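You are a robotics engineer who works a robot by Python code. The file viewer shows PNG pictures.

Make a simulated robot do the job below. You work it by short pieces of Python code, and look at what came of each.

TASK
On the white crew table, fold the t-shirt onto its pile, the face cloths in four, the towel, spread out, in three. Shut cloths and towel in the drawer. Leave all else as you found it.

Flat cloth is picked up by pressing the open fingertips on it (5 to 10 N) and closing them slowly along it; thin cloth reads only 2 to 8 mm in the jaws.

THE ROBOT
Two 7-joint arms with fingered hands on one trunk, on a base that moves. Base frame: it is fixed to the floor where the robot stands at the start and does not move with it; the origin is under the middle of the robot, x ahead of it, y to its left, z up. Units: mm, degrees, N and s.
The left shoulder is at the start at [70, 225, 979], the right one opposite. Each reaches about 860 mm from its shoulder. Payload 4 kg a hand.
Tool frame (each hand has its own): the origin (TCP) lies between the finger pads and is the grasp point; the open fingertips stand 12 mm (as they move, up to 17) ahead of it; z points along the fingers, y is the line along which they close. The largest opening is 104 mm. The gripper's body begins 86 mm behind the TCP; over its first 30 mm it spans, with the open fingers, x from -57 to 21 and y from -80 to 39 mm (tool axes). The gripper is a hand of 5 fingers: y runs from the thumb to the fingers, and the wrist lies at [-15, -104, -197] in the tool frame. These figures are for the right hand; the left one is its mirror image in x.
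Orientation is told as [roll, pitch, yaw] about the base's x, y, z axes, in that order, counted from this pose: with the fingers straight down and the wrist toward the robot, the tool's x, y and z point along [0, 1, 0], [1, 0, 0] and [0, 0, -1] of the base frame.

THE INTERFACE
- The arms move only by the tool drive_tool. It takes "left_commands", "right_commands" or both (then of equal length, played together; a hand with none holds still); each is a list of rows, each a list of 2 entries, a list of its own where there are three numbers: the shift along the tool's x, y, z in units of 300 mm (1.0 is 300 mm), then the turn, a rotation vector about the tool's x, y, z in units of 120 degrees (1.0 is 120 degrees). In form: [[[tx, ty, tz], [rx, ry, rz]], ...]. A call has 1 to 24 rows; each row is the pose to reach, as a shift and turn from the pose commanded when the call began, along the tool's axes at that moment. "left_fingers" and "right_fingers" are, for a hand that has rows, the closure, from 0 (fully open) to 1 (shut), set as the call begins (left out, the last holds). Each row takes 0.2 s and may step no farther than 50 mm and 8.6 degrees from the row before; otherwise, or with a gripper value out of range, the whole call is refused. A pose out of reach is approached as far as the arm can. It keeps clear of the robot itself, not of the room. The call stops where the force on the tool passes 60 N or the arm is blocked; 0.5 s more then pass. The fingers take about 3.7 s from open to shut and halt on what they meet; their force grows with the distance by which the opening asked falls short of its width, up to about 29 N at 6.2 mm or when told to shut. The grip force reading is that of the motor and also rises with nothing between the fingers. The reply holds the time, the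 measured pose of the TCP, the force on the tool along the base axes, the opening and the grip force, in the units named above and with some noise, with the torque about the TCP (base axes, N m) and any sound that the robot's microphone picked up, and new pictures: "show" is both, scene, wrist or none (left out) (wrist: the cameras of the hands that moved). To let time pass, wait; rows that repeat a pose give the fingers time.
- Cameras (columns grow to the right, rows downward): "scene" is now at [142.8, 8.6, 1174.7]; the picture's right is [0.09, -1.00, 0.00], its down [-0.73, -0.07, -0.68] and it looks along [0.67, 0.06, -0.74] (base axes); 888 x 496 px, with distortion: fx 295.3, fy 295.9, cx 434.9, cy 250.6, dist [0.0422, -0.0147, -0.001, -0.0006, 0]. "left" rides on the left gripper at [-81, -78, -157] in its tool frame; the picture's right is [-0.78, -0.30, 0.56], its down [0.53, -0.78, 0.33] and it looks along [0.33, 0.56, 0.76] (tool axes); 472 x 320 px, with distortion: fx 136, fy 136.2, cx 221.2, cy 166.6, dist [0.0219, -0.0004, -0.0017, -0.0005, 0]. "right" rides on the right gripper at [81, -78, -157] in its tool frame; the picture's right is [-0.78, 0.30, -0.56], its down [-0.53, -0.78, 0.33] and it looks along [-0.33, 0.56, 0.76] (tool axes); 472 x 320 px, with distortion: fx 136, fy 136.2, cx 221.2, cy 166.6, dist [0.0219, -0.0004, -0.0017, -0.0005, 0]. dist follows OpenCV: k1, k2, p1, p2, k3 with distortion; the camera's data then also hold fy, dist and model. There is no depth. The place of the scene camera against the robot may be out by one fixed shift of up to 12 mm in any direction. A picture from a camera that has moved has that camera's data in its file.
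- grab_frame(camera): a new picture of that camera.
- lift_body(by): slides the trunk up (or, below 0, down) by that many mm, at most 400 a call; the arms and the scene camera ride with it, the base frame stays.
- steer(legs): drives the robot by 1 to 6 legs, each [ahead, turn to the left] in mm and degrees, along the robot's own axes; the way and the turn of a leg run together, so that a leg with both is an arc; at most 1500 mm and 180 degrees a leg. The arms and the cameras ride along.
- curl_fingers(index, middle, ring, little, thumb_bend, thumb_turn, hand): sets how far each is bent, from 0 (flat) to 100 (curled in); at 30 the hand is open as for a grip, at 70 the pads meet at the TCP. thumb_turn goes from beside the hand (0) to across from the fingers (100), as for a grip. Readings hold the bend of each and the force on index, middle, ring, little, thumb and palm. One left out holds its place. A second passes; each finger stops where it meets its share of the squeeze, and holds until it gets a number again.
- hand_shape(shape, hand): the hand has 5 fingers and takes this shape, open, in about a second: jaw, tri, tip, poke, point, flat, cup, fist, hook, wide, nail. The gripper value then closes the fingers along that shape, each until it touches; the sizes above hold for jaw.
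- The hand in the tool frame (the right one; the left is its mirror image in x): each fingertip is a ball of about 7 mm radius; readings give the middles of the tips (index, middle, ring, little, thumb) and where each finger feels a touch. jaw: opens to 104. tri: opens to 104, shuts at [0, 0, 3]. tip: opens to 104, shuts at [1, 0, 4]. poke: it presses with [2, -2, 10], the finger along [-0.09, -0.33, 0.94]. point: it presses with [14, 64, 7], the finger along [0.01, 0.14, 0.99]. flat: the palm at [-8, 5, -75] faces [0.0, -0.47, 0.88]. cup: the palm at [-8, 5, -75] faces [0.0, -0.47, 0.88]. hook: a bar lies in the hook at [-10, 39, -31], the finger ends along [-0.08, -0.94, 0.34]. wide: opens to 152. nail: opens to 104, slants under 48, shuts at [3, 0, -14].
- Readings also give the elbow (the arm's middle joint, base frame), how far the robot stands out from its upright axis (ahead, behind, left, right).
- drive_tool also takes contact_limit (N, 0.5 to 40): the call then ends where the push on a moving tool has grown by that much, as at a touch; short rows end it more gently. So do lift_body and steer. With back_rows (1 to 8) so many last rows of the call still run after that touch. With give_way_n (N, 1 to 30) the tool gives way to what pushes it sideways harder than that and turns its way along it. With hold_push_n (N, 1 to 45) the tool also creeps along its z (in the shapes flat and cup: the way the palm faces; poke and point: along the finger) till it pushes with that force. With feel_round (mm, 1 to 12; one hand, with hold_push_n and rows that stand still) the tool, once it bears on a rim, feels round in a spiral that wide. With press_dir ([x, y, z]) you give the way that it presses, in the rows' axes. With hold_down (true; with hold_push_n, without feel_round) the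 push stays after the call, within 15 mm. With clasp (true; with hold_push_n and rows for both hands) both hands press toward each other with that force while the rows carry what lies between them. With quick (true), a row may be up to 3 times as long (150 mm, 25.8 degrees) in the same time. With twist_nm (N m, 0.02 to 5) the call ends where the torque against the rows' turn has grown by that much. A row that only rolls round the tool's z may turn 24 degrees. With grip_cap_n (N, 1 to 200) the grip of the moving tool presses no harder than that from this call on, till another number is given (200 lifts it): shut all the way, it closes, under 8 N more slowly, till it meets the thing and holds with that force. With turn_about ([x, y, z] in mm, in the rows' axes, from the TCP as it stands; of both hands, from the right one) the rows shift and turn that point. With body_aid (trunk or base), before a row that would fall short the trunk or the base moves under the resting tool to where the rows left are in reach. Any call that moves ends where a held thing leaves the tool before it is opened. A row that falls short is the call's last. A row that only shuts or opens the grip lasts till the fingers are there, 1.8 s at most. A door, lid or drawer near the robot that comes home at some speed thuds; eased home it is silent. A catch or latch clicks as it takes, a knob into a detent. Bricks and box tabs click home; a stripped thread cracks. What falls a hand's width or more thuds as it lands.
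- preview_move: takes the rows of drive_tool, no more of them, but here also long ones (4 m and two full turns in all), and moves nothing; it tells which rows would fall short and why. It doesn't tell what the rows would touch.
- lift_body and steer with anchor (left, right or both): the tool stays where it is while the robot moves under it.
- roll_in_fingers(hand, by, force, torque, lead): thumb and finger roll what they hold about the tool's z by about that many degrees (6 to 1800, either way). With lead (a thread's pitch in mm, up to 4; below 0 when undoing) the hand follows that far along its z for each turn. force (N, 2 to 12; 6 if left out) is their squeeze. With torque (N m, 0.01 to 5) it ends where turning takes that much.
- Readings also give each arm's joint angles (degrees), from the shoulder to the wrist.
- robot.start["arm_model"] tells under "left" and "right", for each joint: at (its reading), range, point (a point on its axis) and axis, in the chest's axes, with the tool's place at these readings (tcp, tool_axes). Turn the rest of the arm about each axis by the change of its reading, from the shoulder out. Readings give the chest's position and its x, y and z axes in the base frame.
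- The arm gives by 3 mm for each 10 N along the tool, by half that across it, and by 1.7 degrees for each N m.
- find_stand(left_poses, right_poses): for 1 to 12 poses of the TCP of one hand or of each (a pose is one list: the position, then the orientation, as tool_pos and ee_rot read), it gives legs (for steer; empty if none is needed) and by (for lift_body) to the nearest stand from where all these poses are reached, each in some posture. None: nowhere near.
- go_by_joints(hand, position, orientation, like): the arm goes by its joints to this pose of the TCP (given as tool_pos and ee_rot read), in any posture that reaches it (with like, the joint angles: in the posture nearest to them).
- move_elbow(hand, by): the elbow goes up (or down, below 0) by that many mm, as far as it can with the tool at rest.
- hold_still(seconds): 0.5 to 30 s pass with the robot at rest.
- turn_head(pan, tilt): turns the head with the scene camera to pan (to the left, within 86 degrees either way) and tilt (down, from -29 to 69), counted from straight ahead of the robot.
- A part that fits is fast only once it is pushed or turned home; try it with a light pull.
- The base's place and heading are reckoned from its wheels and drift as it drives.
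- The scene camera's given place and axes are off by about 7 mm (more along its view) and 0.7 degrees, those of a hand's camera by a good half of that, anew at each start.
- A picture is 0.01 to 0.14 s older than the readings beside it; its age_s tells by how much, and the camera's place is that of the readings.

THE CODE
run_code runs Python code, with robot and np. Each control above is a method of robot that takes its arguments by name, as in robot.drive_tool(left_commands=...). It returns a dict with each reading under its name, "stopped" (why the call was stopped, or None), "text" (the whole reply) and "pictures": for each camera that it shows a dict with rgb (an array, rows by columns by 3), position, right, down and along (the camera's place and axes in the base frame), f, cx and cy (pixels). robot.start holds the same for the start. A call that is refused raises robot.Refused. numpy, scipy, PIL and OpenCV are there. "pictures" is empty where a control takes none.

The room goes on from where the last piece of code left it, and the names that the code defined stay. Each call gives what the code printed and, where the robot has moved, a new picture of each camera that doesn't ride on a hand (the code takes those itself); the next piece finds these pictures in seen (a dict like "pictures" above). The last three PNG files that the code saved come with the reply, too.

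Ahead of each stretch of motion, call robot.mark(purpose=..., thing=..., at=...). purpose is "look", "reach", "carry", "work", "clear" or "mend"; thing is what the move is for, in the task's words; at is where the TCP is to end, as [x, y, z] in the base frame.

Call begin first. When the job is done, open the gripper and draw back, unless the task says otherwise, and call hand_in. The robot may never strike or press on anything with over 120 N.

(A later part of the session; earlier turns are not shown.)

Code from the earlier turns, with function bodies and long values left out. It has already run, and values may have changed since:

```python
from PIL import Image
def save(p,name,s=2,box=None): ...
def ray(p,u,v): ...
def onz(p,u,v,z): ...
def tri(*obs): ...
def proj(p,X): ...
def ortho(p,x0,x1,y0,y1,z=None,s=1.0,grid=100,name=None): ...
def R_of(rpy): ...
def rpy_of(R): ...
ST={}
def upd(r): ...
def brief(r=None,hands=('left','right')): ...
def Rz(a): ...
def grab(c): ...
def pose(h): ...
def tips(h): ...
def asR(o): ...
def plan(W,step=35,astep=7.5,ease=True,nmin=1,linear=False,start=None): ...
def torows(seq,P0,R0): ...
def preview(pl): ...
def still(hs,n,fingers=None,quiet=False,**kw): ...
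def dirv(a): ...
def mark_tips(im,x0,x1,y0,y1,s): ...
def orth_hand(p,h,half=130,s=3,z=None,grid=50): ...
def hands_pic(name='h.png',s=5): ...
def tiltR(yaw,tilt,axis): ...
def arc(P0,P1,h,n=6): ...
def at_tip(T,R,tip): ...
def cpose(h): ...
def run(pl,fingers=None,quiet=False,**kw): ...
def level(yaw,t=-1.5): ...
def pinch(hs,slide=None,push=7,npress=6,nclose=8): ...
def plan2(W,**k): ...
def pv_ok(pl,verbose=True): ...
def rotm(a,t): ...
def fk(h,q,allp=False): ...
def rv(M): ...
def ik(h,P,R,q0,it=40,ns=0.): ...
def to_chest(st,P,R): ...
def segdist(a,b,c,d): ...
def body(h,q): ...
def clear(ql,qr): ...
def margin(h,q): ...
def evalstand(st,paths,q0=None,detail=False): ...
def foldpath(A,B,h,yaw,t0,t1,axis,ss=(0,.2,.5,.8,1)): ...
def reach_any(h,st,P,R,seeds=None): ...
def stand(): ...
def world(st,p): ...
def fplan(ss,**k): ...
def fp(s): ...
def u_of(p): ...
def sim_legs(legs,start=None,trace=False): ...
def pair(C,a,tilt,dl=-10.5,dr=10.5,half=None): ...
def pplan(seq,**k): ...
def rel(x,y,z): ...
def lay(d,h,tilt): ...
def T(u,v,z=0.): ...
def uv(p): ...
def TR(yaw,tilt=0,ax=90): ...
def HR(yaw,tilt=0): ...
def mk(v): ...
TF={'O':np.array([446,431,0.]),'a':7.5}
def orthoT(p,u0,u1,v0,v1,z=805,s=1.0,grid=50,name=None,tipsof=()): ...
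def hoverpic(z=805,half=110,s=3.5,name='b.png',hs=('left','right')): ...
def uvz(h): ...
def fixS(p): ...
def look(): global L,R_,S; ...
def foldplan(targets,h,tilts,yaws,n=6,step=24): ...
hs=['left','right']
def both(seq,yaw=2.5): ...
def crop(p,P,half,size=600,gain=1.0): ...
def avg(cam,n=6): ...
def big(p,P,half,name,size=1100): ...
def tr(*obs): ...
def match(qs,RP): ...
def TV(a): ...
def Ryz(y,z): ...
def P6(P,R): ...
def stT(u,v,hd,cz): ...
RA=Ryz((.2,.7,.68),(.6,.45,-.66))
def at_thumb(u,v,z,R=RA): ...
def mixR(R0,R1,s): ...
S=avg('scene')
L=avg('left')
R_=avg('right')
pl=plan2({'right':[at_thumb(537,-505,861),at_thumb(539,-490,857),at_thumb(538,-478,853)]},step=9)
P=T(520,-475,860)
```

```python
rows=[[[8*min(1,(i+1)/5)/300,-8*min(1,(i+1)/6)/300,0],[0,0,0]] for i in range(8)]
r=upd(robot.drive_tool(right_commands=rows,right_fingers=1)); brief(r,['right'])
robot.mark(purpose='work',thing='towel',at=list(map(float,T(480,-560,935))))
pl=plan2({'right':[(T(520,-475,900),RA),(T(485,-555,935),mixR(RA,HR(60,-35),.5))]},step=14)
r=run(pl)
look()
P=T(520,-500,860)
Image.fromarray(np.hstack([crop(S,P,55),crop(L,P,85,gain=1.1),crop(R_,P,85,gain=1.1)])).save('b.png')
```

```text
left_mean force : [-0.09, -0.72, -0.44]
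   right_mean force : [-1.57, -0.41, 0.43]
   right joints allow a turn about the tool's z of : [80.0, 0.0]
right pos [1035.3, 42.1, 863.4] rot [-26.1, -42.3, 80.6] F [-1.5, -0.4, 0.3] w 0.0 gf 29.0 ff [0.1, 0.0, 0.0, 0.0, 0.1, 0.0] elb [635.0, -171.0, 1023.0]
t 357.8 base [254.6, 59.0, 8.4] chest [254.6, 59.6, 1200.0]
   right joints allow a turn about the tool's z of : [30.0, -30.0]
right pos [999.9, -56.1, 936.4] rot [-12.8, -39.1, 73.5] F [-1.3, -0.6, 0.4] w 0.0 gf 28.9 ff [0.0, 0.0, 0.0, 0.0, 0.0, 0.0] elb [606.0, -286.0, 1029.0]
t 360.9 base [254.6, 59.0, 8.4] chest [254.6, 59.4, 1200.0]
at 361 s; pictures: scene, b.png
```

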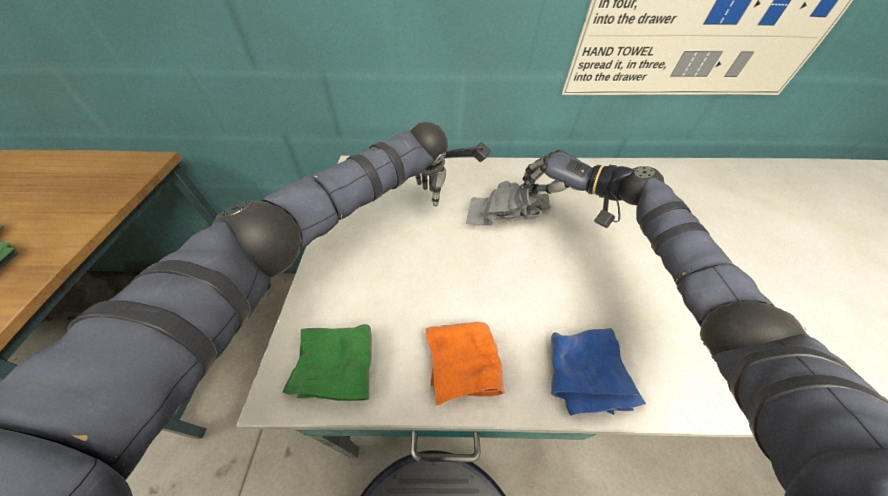

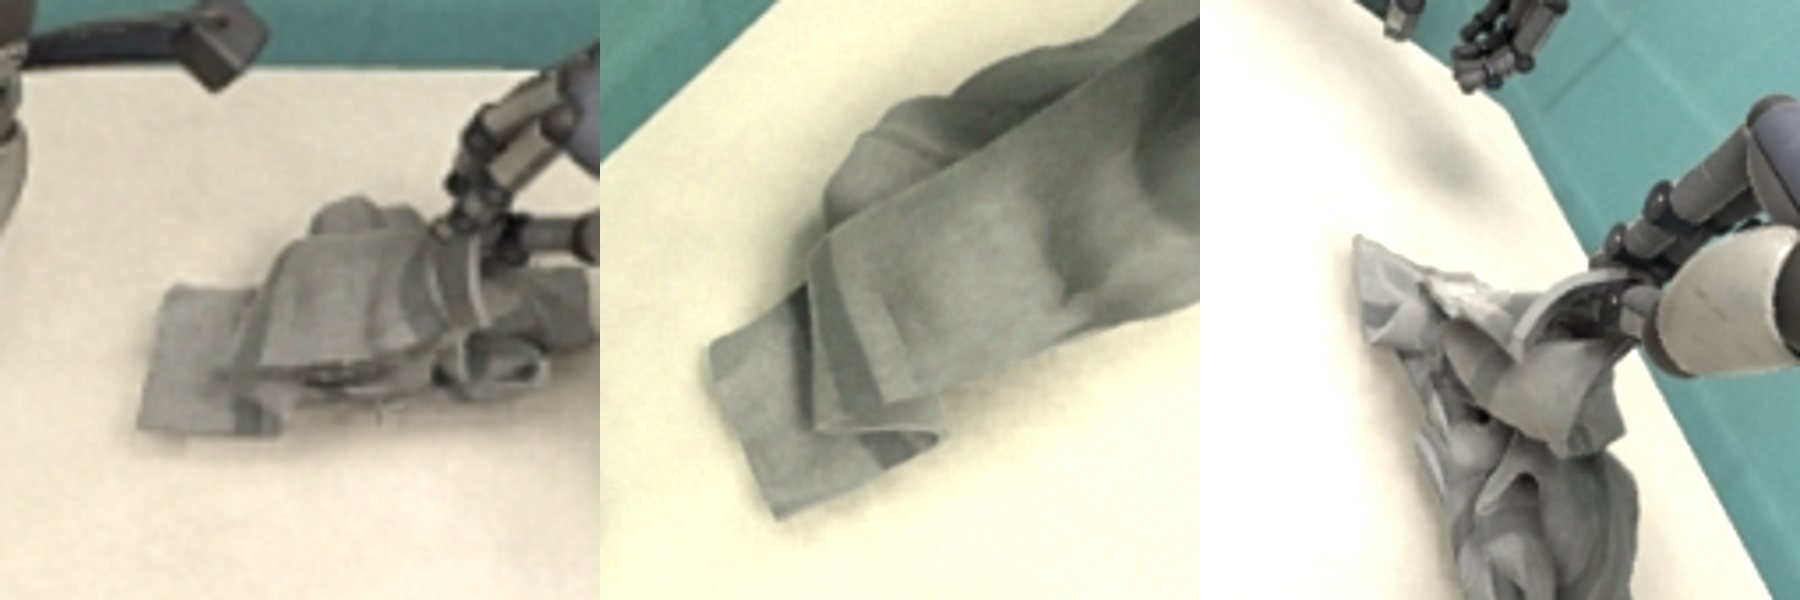

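```python
st=stT(-238,-343,0.9-13,1200)
Rr=HR(45,-35)
print(reach_any('right',st,T(445,-625,945),Rr) is not None,[reach_any('left',st,T(505,-438,812),HR(y,0)) is not None for y in (10,0,-15,-30)])
pl=plan2({'right':[(T(445,-625,945),Rr)]},step=16)
if pv_ok(pl):
    r=run(pl)
    robot.mark(purpose='reach',thing='towel',at=list(map(float,T(505,-438,815))))
    r=upd(robot.steer(legs=[[0,-13]],anchor='both')); brief(r,hs)
    S=avg('scene');L=avg('left');R_=avg('right')
    a=orthoT(S,440,620,-560,-380,z=805,s=4,grid=25)
    b=orthoT(L,440,620,-560,-380,z=805,s=4,grid=25)
    Image.fromarray(np.hstack([a,b])).save('b.png')
```

```text
True [True, True, True, True]
   right joints allow a turn about the tool's z of : [20.0, -70.0]
right pos [969.0, -130.0, 944.9] rot [-0.3, -34.8, 53.1] F [-2.1, 0.0, -0.7] w 0.0 gf 28.7 ff [0.0, 0.0, 0.0, 0.0, 0.1, 0.0] elb [557.0, -362.0, 1042.0]
t 362.8 base [254.6, 59.0, 8.4] chest [254.7, 59.6, 1200.7]
left pos [975.6, 163.0, 904.9] rot [-0.2, -0.2, 7.3] F [-0.7, -0.3, -0.9] w 39.8 gf 0.0 ff [0.1, 0.0, 0.0, 0.1, 0.0, 0.0] elb [641.0, 376.0, 1097.0]
right pos [969.1, -130.1, 946.0] rot [-0.1, -34.8, 52.4] F [-1.5, -0.1, -0.8] w 0.0 gf 29.0 ff [0.1, 0.1, 0.0, 0.0, 0.1, 0.1] elb [551.0, -328.0, 1044.0]
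t 365.7 base [254.7, 58.6, -4.6] chest [254.5, 59.9, 1200.4]
at 366 s; pictures: scene, b.png
```

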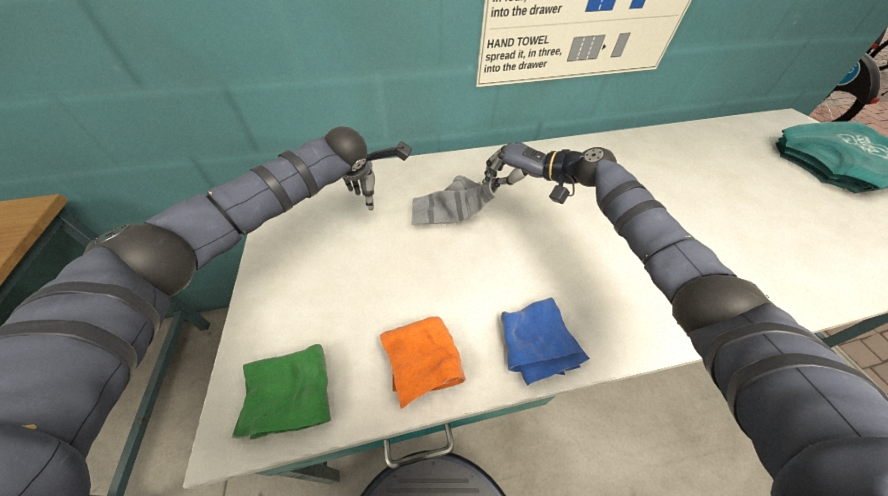

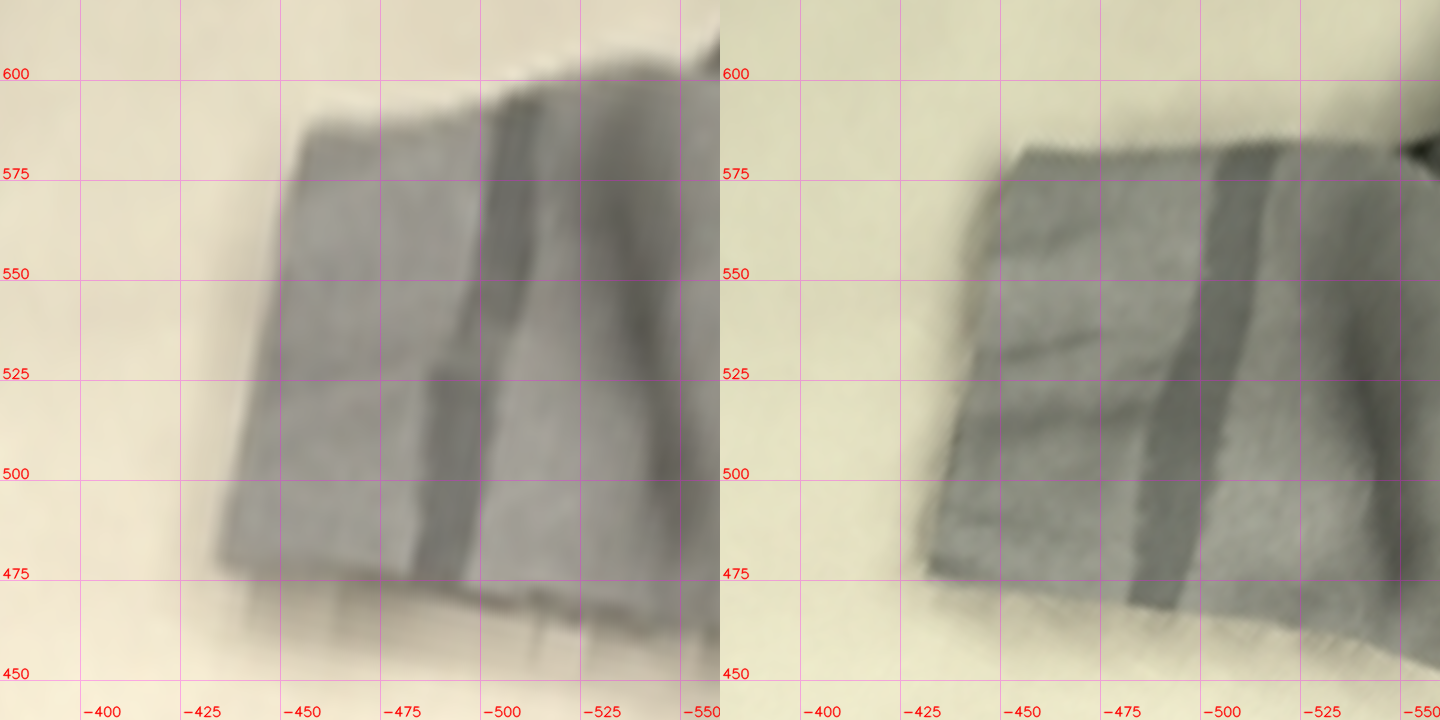

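```python
G=(500,-459)
pl=plan2({'left':[(T(498,-440,860),HR(-12,0)),(T(*G,840),HR(-14,0)),(T(*G,823),HR(-14,0))]},step=18)
if pv_ok(pl):
    r=run(pl,fingers={'left':0.75})
    r=pinch(['left'],push=7,nclose=7)
    robot.mark(purpose='work',thing='towel',at=list(map(float,T(440,-420,945))))
    pl=plan2({'left':[(T(495,-459,860),HR(-14,0)),(T(445,-415,945),HR(-30,-25))]},step=18)
    r=run(pl)
    look()
    save(S,'s.png',5,box=(350,110,590,270))
    hands_pic()
```

```text
left joints allow a turn about the tool's z of : [30.0, -20.0]
left pos [1001.9, 41.7, 822.8] rot [0.0, 0.1, -6.6] F [-1.8, -0.7, -0.8] w 26.0 gf 0.1 ff [0.0, 0.1, 0.0, 0.0, 0.0, 0.0] elb [647.0, 239.0, 1078.0]
t 368.1 base [254.7, 58.6, -4.5] chest [254.5, 59.4, 1200.4]
pressed {'left': ([1002.1, 40.7, 815.8], [0.0, -0.4, 6.6], 26.0)}
   left_mean force : [-0.81, -0.71, 6.67]
   right_mean force : [-0.46, -0.4, -0.5]
   left joints allow a turn about the tool's z of : [30.0, -20.0]
left pos [1002.1, 40.8, 816.8] rot [0.0, -0.2, -6.6] F [-1.1, 0.2, 6.8] w 0.0 gf 28.3 ff [0.0, 0.0, 0.0, 0.1, 0.0, 0.0] elb [645.0, 233.0, 1076.0]
t 372.4 base [254.7, 58.6, -4.5] chest [252.9, 59.7, 1200.4]
   left joints allow a turn about the tool's z of : [30.0, -170.0]
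left pos [941.1, 78.0, 945.2] rot [0.2, -24.6, -22.3] F [0.6, -0.7, -2.7] w 0.0 gf 29.4 ff [0.0, 0.0, 0.0, 0.0, 0.1, 0.0] elb [611.0, 417.0, 1066.0]
t 374.9 base [254.7, 58.6, -4.5] chest [254.6, 59.5, 1199.9]
at 375 s; pictures: scene, s.png, h.png
```

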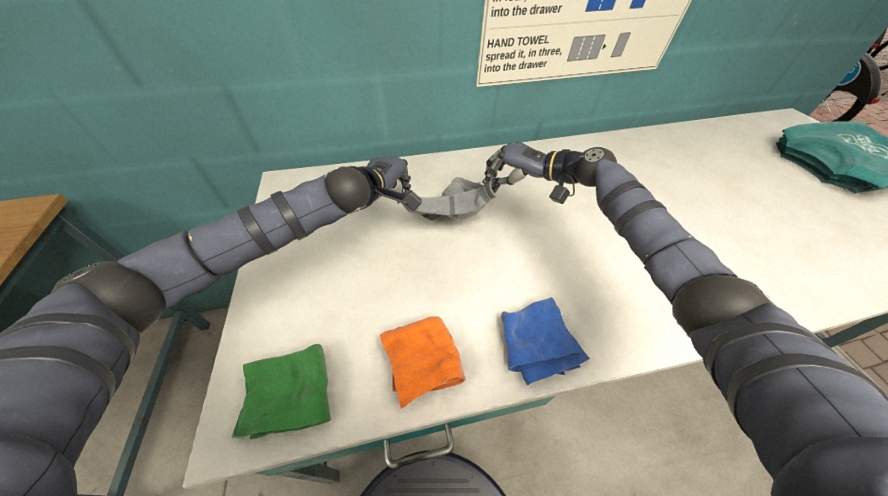

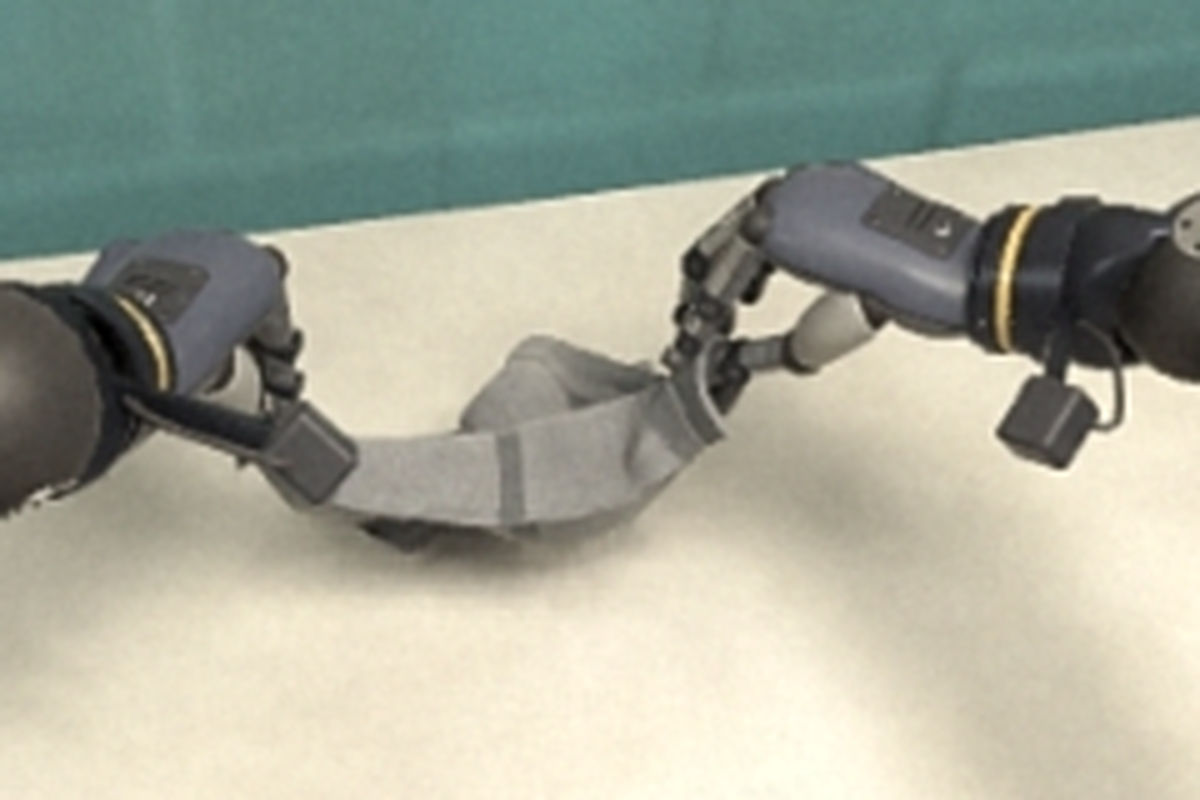

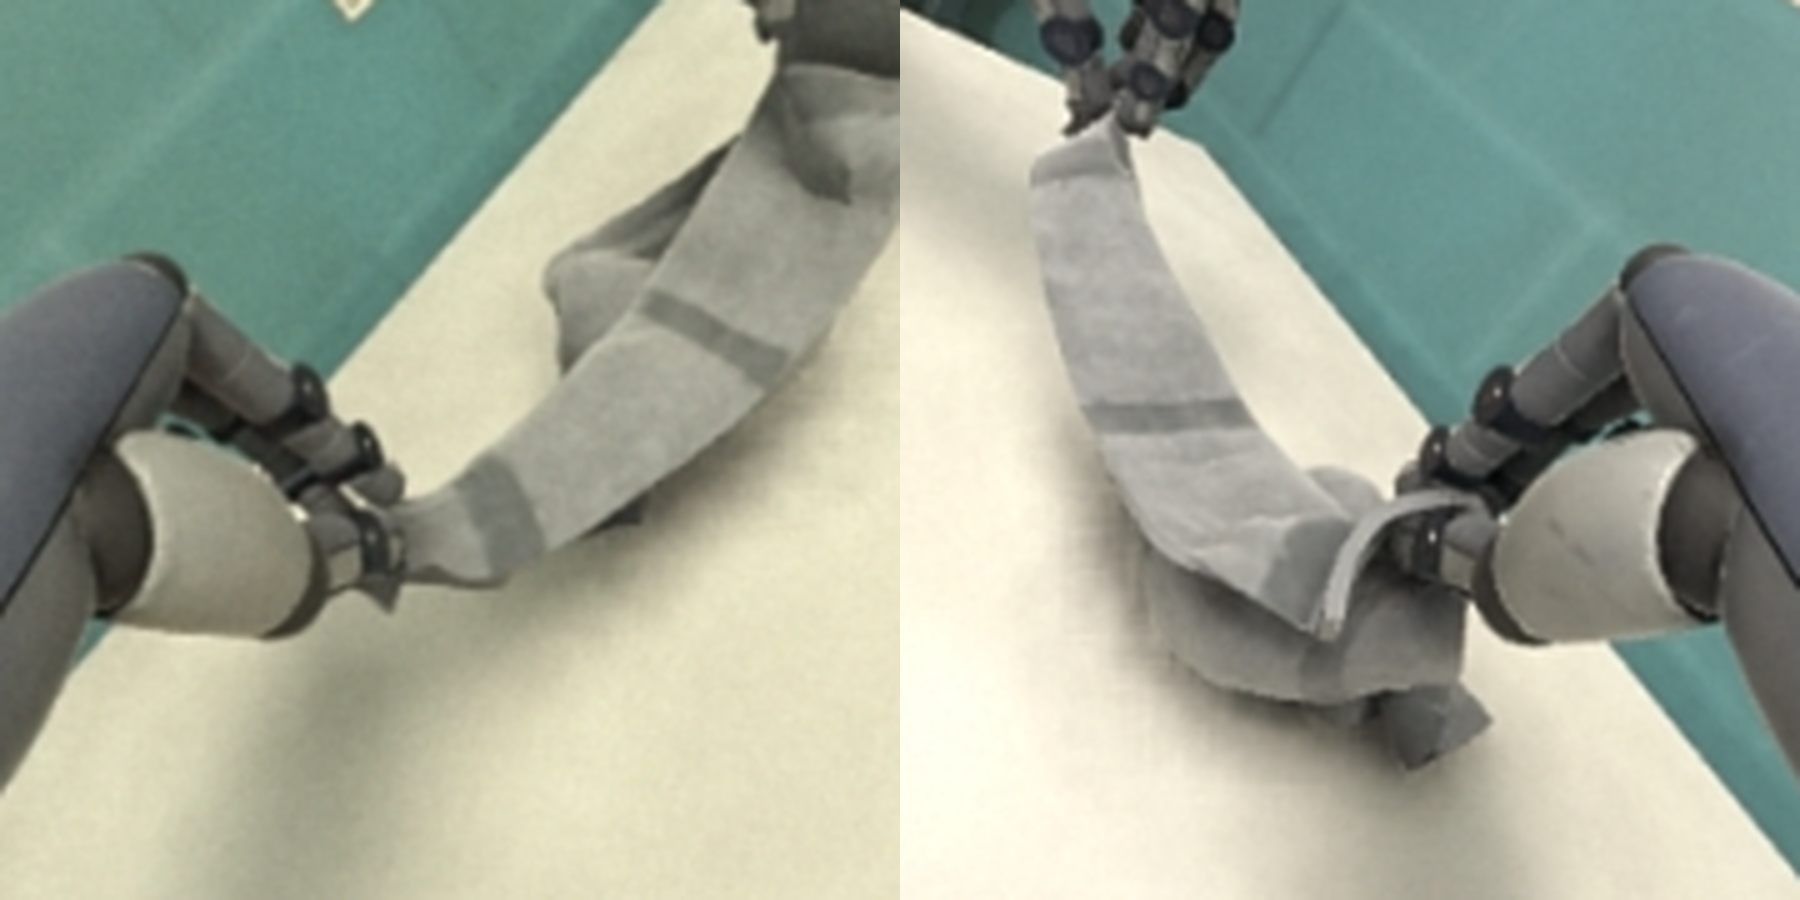

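```python
P=T(450,-520,900)
print(big(L,P,110,'l.png',1100),big(R_,P,110,'r.png',1100))
```

```text
(168, 68, 5.0) (61, 75, 5.0)
at 375 s; pictures: l.png, r.png
```

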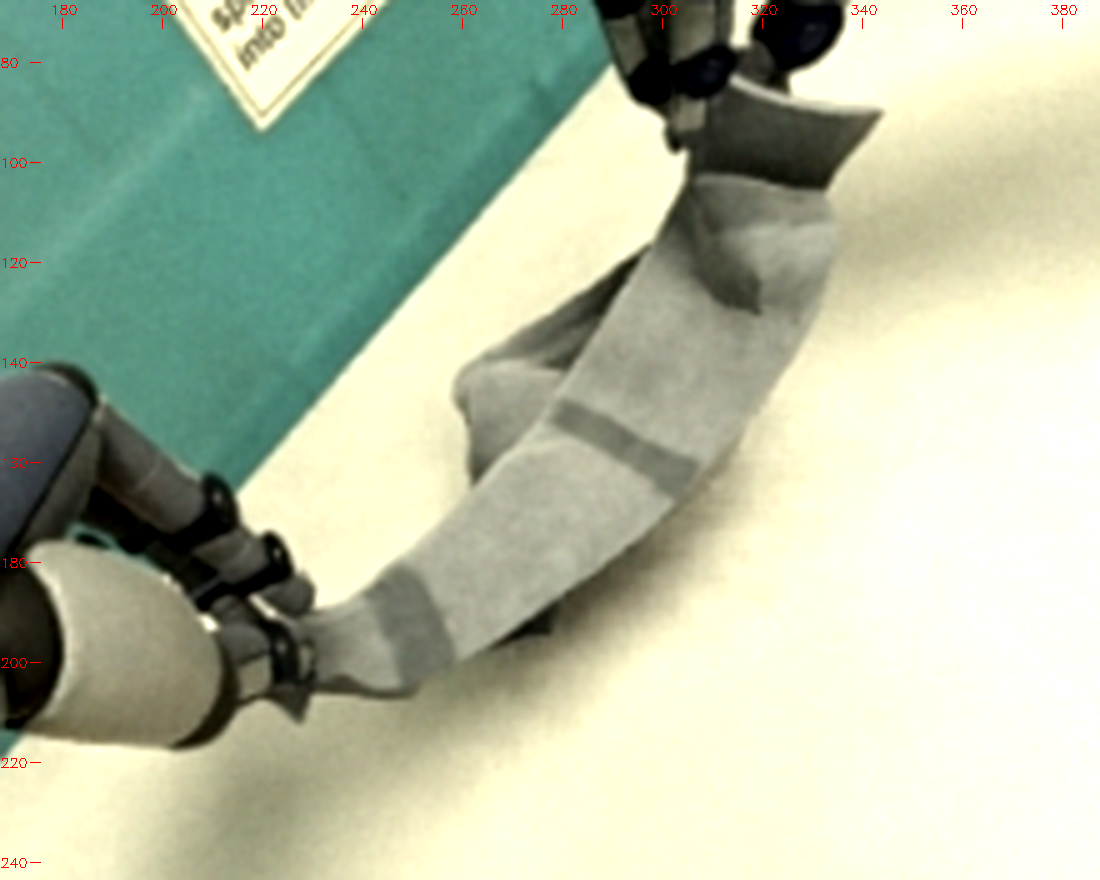

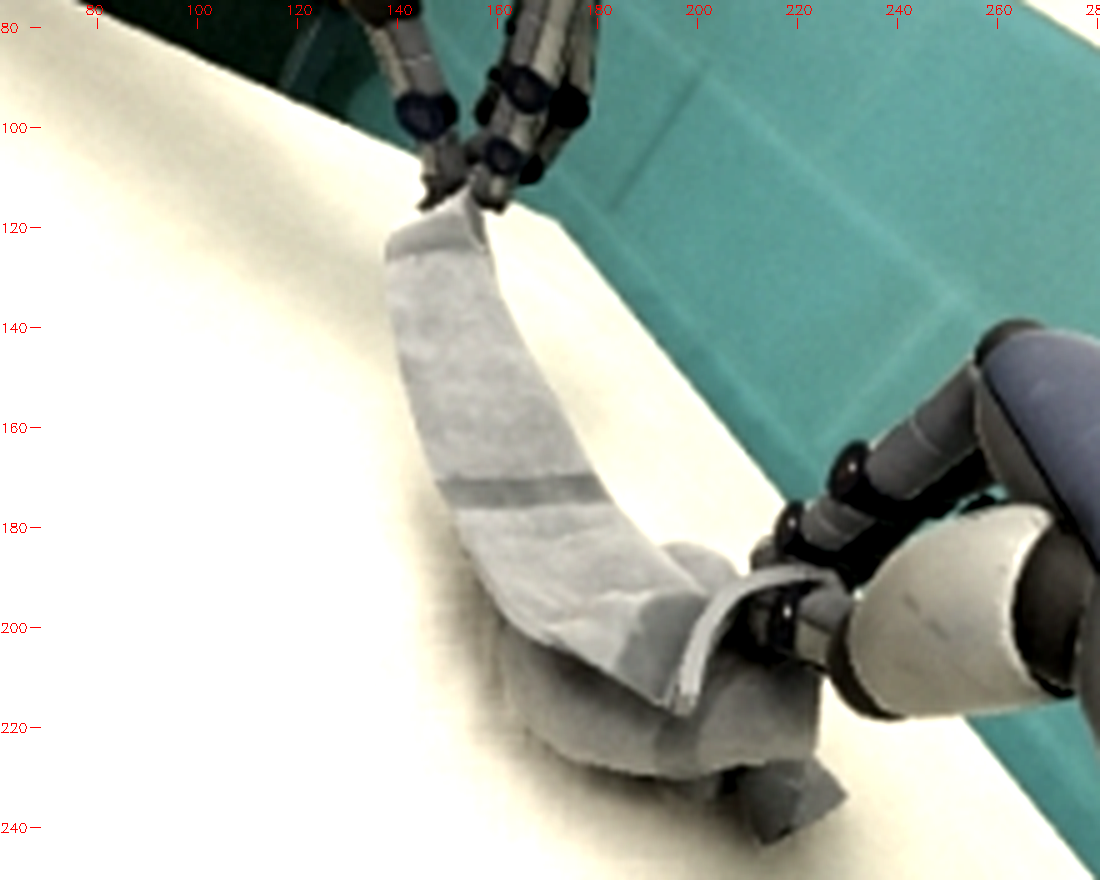

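```python
pts=[tr((L,(258,199)),(R_,(137.5,126))),tr((L,(304.5,164)),(R_,(149,173))),tr((L,(333,106)),(R_,(193,215))),tr((L,(344,90)),(R_,(197,217)))]
print(pts)
ps=[uvz('left')]+[p for p,_ in pts[:3]]+[uvz('right')]
print([round(float(np.linalg.norm(ps[i+1]-ps[i]))) for i in range(4)])
print(tr((L,(279,149)),(R_,(180,172))))
```

```text
[(array([ 414.8, -439.4,  913.4]), np.float64(0.4)), (array([ 414.5, -527. ,  882.9]), np.float64(0.9)), (array([ 423.3, -627.1,  904.2]), np.float64(0.3)), (array([ 410.8, -637. ,  919.8]), np.float64(1.1))]
[50, 93, 103, 47]
(array([ 463.1, -537.3,  897.2]), np.float64(0.5))
at 375 s; pictures: none, as the robot has not moved
```

```python
def RB(a,l,z):
    x,y,hd=ST['robot x, y, heading']; h=np.radians(hd)
    return np.array([x+a*np.cos(h)-l*np.sin(h),y+a*np.sin(h)+l*np.cos(h),z])
def RR(yaw,tilt): return R_of([0,tilt,ST['robot x, y, heading'][2]+yaw])
def toRB(P):
    x,y,hd=ST['robot x, y, heading']; h=np.radians(hd); d=np.array(P[:2])-[x,y]
    return np.array([d[0]*np.cos(h)+d[1]*np.sin(h),-d[0]*np.sin(h)+d[1]*np.cos(h),P[2]]).round()
print(toRB(pose('left')[0]),toRB(pose('right')[0]))
W={'left':[(RB(690,95,1100),RR(-28,-40)),(RB(640,125,1340),RR(-30,-55))],
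   'right':[(RB(700,-153,1100),RR(45,-42)),(RB(640,-127,1340),RR(38,-55))]}
pl=plan2(W,step=30,astep=7)
ok=pv_ok(pl); print(len(pl['left']),ok)
if ok:
    robot.mark(purpose='work',thing='towel',at=list(map(float,RB(640,125,1340))))
    r=run(pl)
    look()
    hands_pic()
    save(S,'s.png',2)
```

```text
[683.  73. 945.] [ 727. -132.  946.]
15 True
   left joints allow a turn about the tool's z of : [10.0, -150.0]
   right joints allow a turn about the tool's z of : [160.0, -170.0]
left pos [902.2, 135.2, 1338.9] rot [-0.3, -55.1, -34.3] F [-0.7, -1.1, -1.8] w 0.0 gf 29.6 ff [0.0, 0.0, 0.1, 0.0, 0.2, 0.0] elb [586.0, 501.0, 1210.0]
right pos [882.8, -118.3, 1339.0] rot [0.3, -55.2, 33.4] F [-3.0, 2.2, -0.4] w 0.0 gf 29.3 ff [0.0, 0.1, 0.0, 0.0, 0.0, 0.0] elb [527.0, -415.0, 1171.0]
t 379.3 base [254.7, 58.6, -4.5] chest [254.6, 59.6, 1200.4]
at 380 s; pictures: scene, h.png, s.png
```

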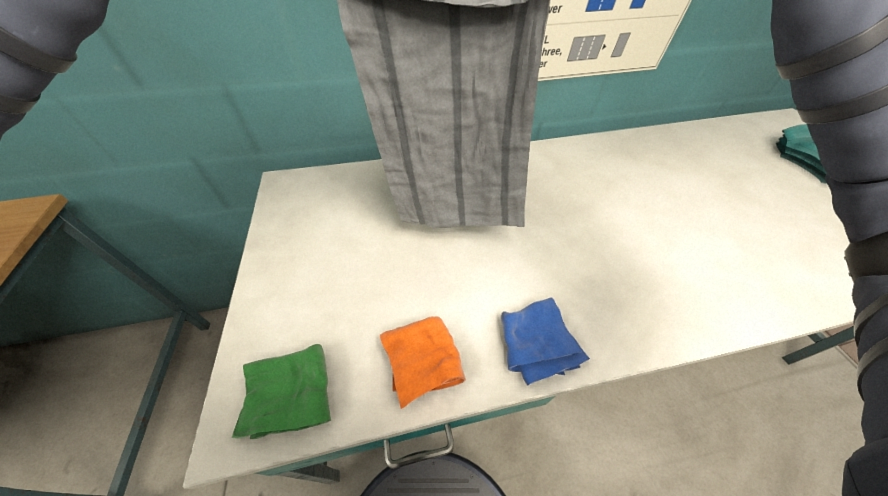

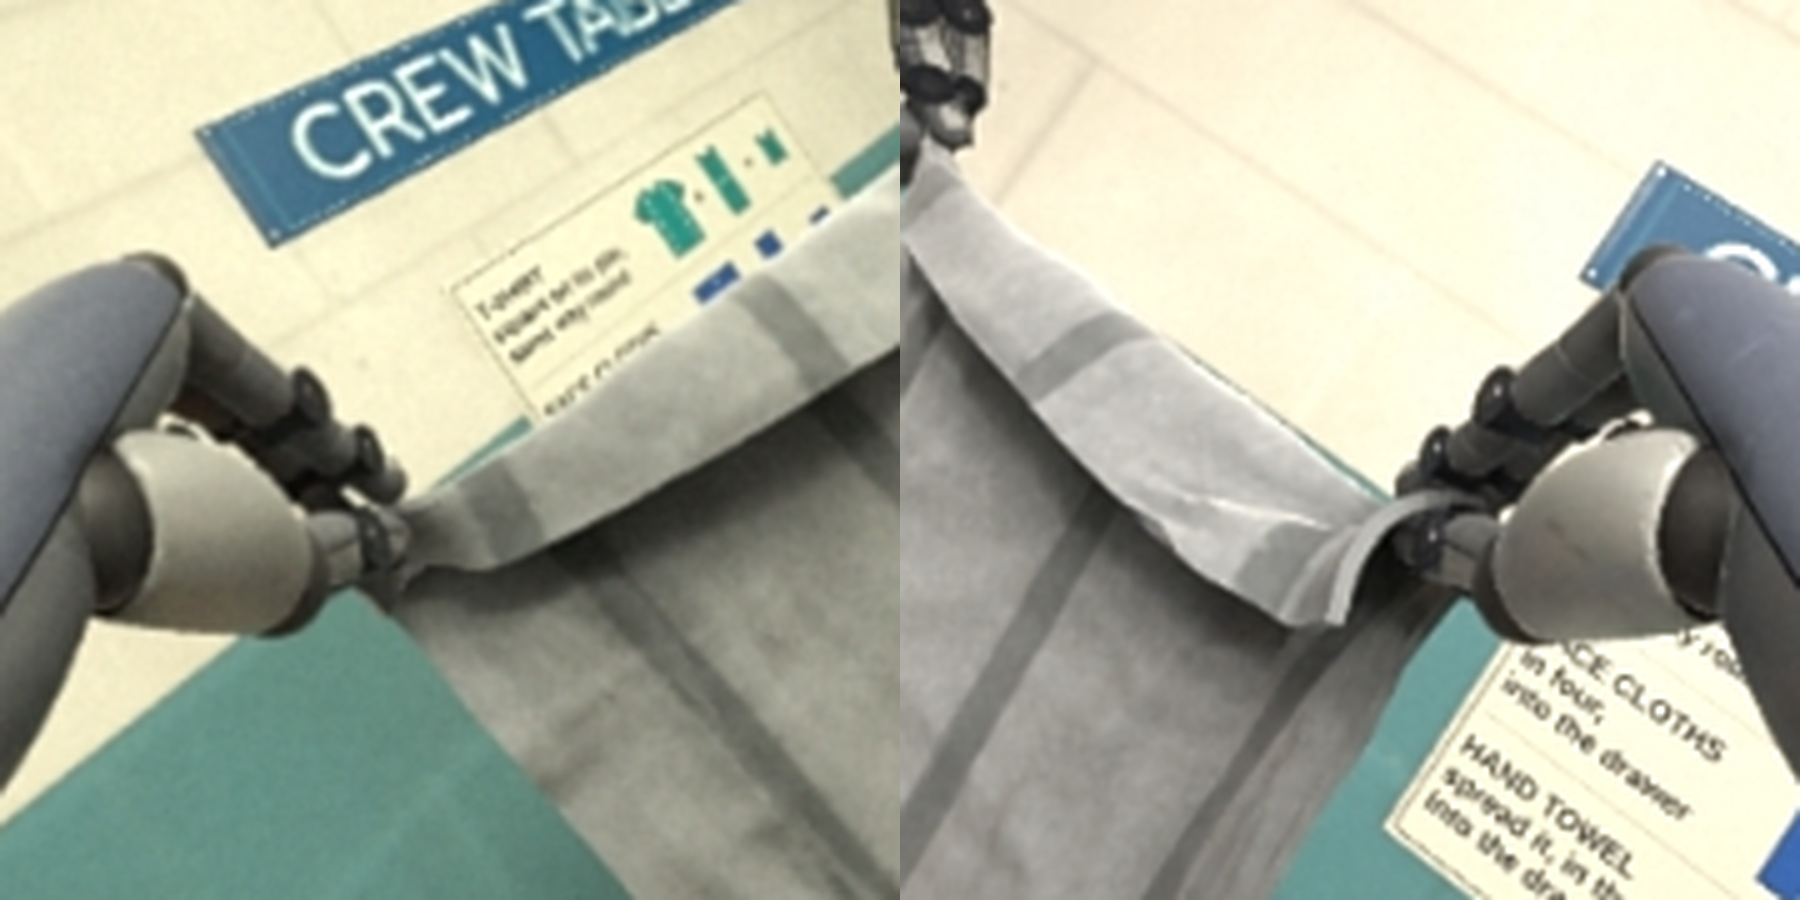

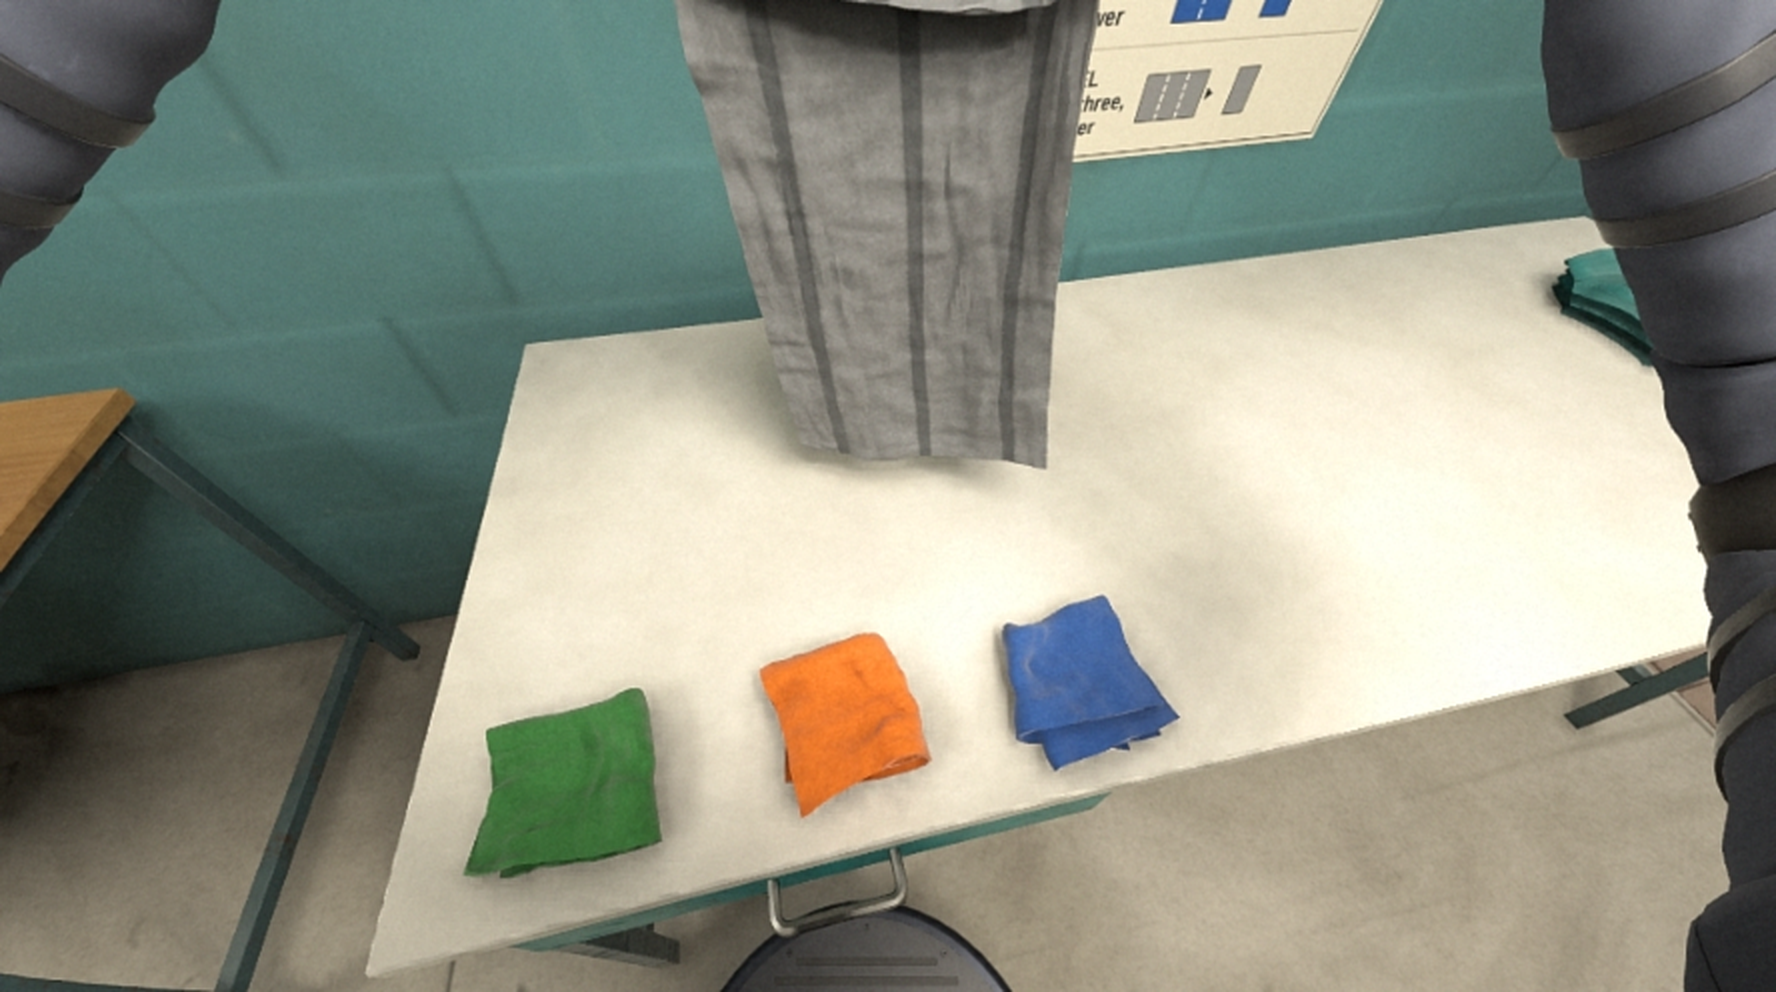

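```python
def on_ahead(p,px,a):
    o,d=ray(p,*px); hd=np.radians(ST['robot x, y, heading'][2]); n=np.array([np.cos(hd),np.sin(hd),0]); t=((RB(a,0,0)-o)@n)/(d@n); return toRB(o+t*d)
for px in [(400,222),(462,228),(523,233)]: print(on_ahead(S,px,645))
Image.fromarray(np.hstack([np.array(Image.fromarray(L['rgb']).resize((944,640))),np.array(Image.fromarray(R_['rgb']).resize((944,640)))])).save('b.png')
```

```text
[645.  79. 888.]
[645. -70. 867.]
[ 645. -223.  849.]
at 380 s; pictures: b.png
```

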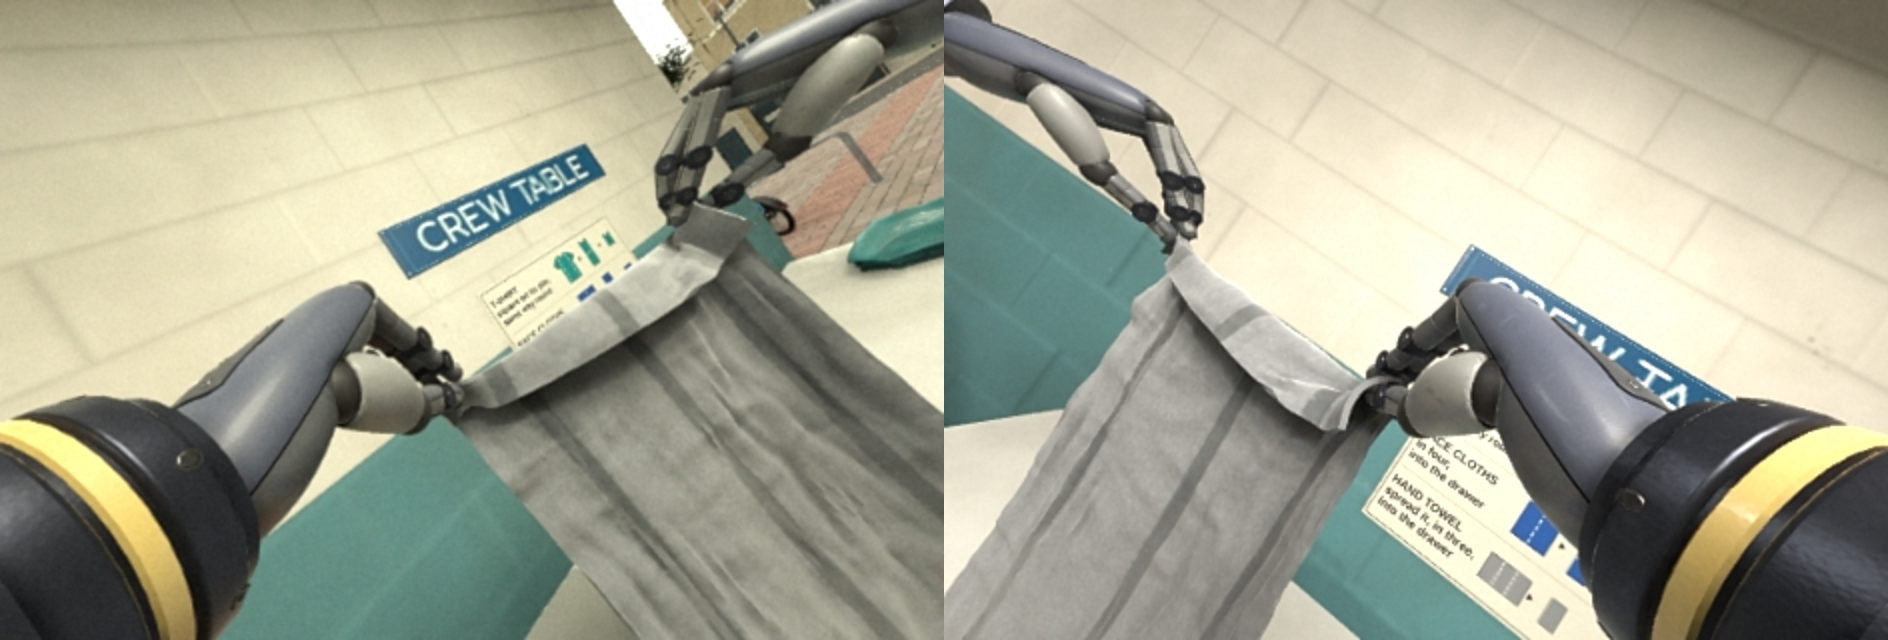

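```python
print([on_ahead(S,px,645) for px in [(342,10),(455,10),(547,10)]])
def legs_to(u,v,hd):
    x,y,h=ST['robot x, y, heading']; P=T(u,v,0); d=P[:2]-[x,y]; a=np.degrees(np.arctan2(d[1],d[0]))
    w=lambda t:(t+180)%360-180
    return [[0,float(w(a-h))],[float(np.linalg.norm(d)),0],[0,float(w(TF['a']+hd-a))]]
lg=legs_to(-300,-880,0); print(lg)
robot.mark(purpose='carry',thing='towel',at=list(map(float,T(340,-755,1340))))
r=upd(robot.steer(legs=lg)); brief(r,hs)
look()
orthoT(S,-100,850,-1800,-400,z=803,s=1.1,grid=100,name='b.png')
```

```text
[array([ 645.,  120., 1280.]), array([ 645.,  -31., 1281.]), array([ 645., -154., 1280.])]
[[0, -84.5725188992556], [539.2999927748768, 0], [0, 96.57251889925561]]
left pos [872.0, -268.7, 1339.0] rot [-0.1, -55.2, -21.2] F [1.1, -0.4, -1.9] w 0.0 gf 29.0 ff [0.1, 0.0, 0.0, 0.1, 0.1, 0.0] elb [481.0, 16.0, 1209.0]
right pos [911.0, -519.6, 1338.6] rot [0.2, -55.2, 46.6] F [-3.3, -0.5, 0.2] w 0.0 gf 29.2 ff [0.1, 0.0, 0.0, 0.0, 0.0, 0.1] elb [632.0, -889.0, 1170.0]
t 391.7 base [260.6, -489.1, 8.6] chest [258.9, -489.7, 1200.4]
at 393 s; pictures: scene, b.png
```

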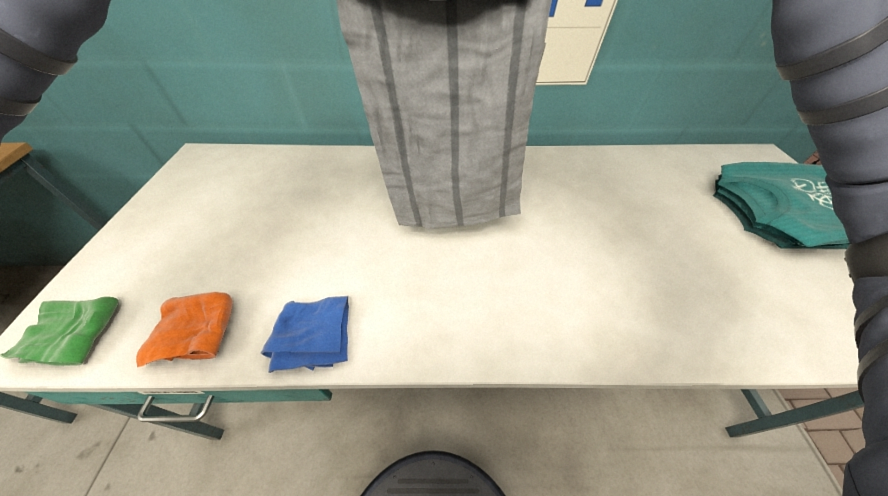

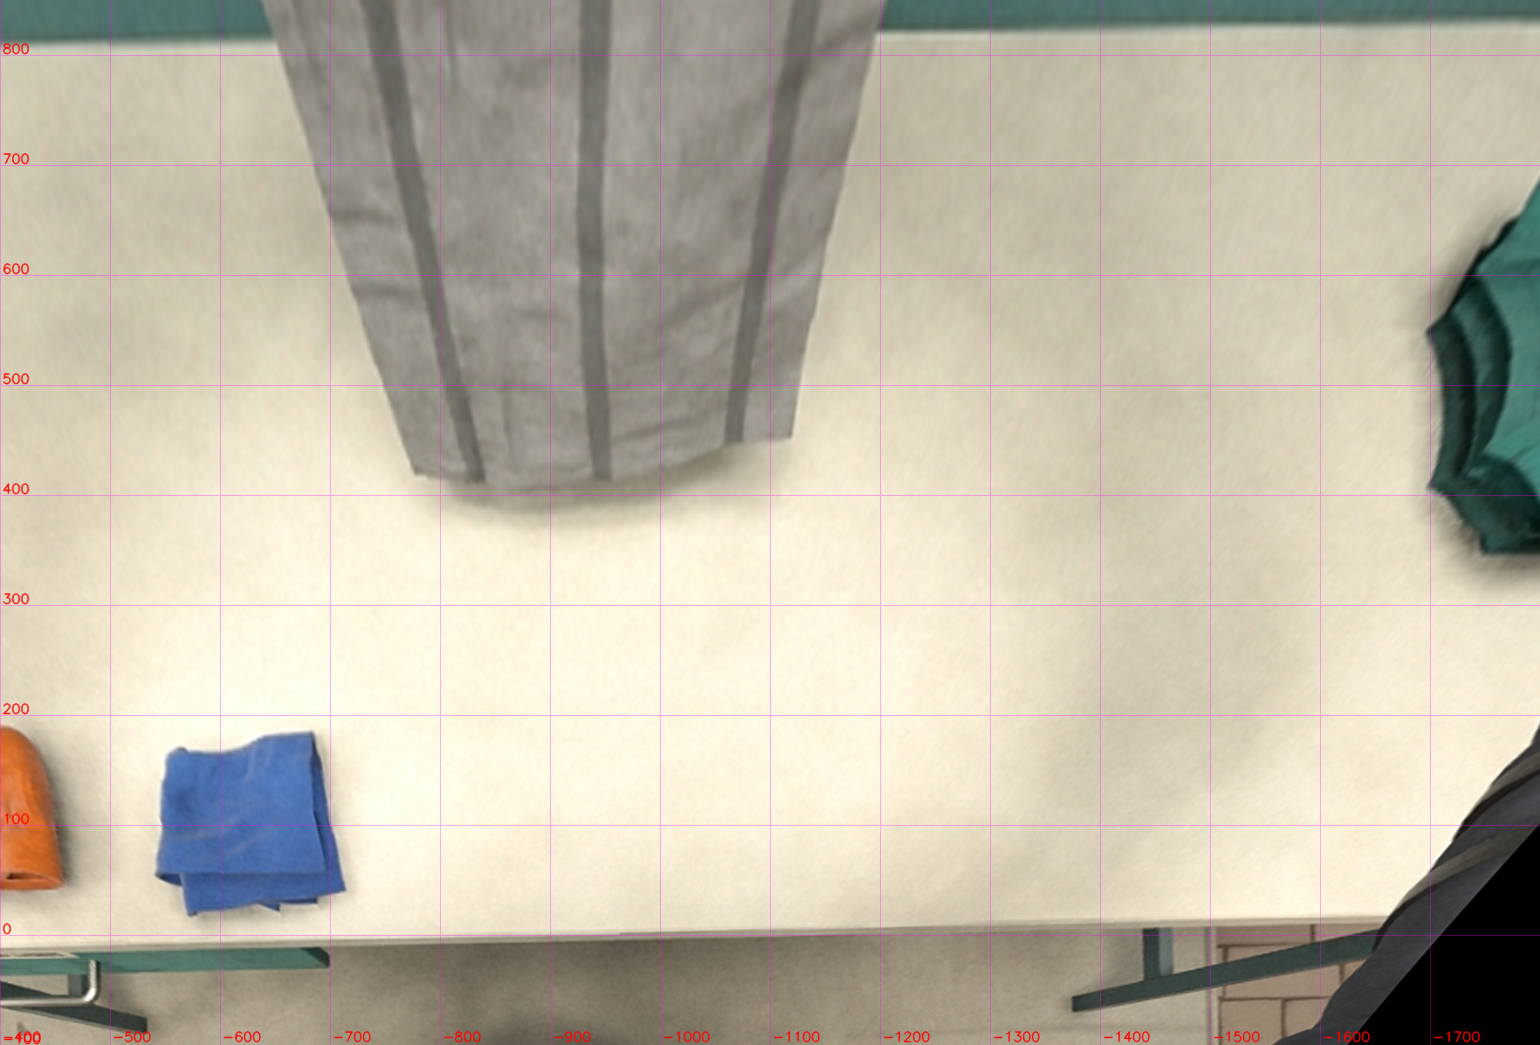

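```python
seq=[(850,1305,-62,18,0),(850,1272,-62,18,0),(800,1245,-60,18,2),(740,1195,-56,16,5),(650,1100,-48,13,9),(550,1000,-38,9,13),(450,912,-27,5,16),(395,872,-20,2,18),(362,853,-16,0,18)]
W={'left':[(RB(a,136,z),RR(-28,t)) for a,z,t,dz,da in seq],'right':[(RB(a+da,-117,z-dz),RR(38+da*.7,min(t,-28))) for a,z,t,dz,da in seq]}
pl=plan2(W,step=30,astep=7)
print(len(pl['left']))
ok=pv_ok(pl); print(ok)
```

```text
31
True
at 393 s; pictures: scene
```

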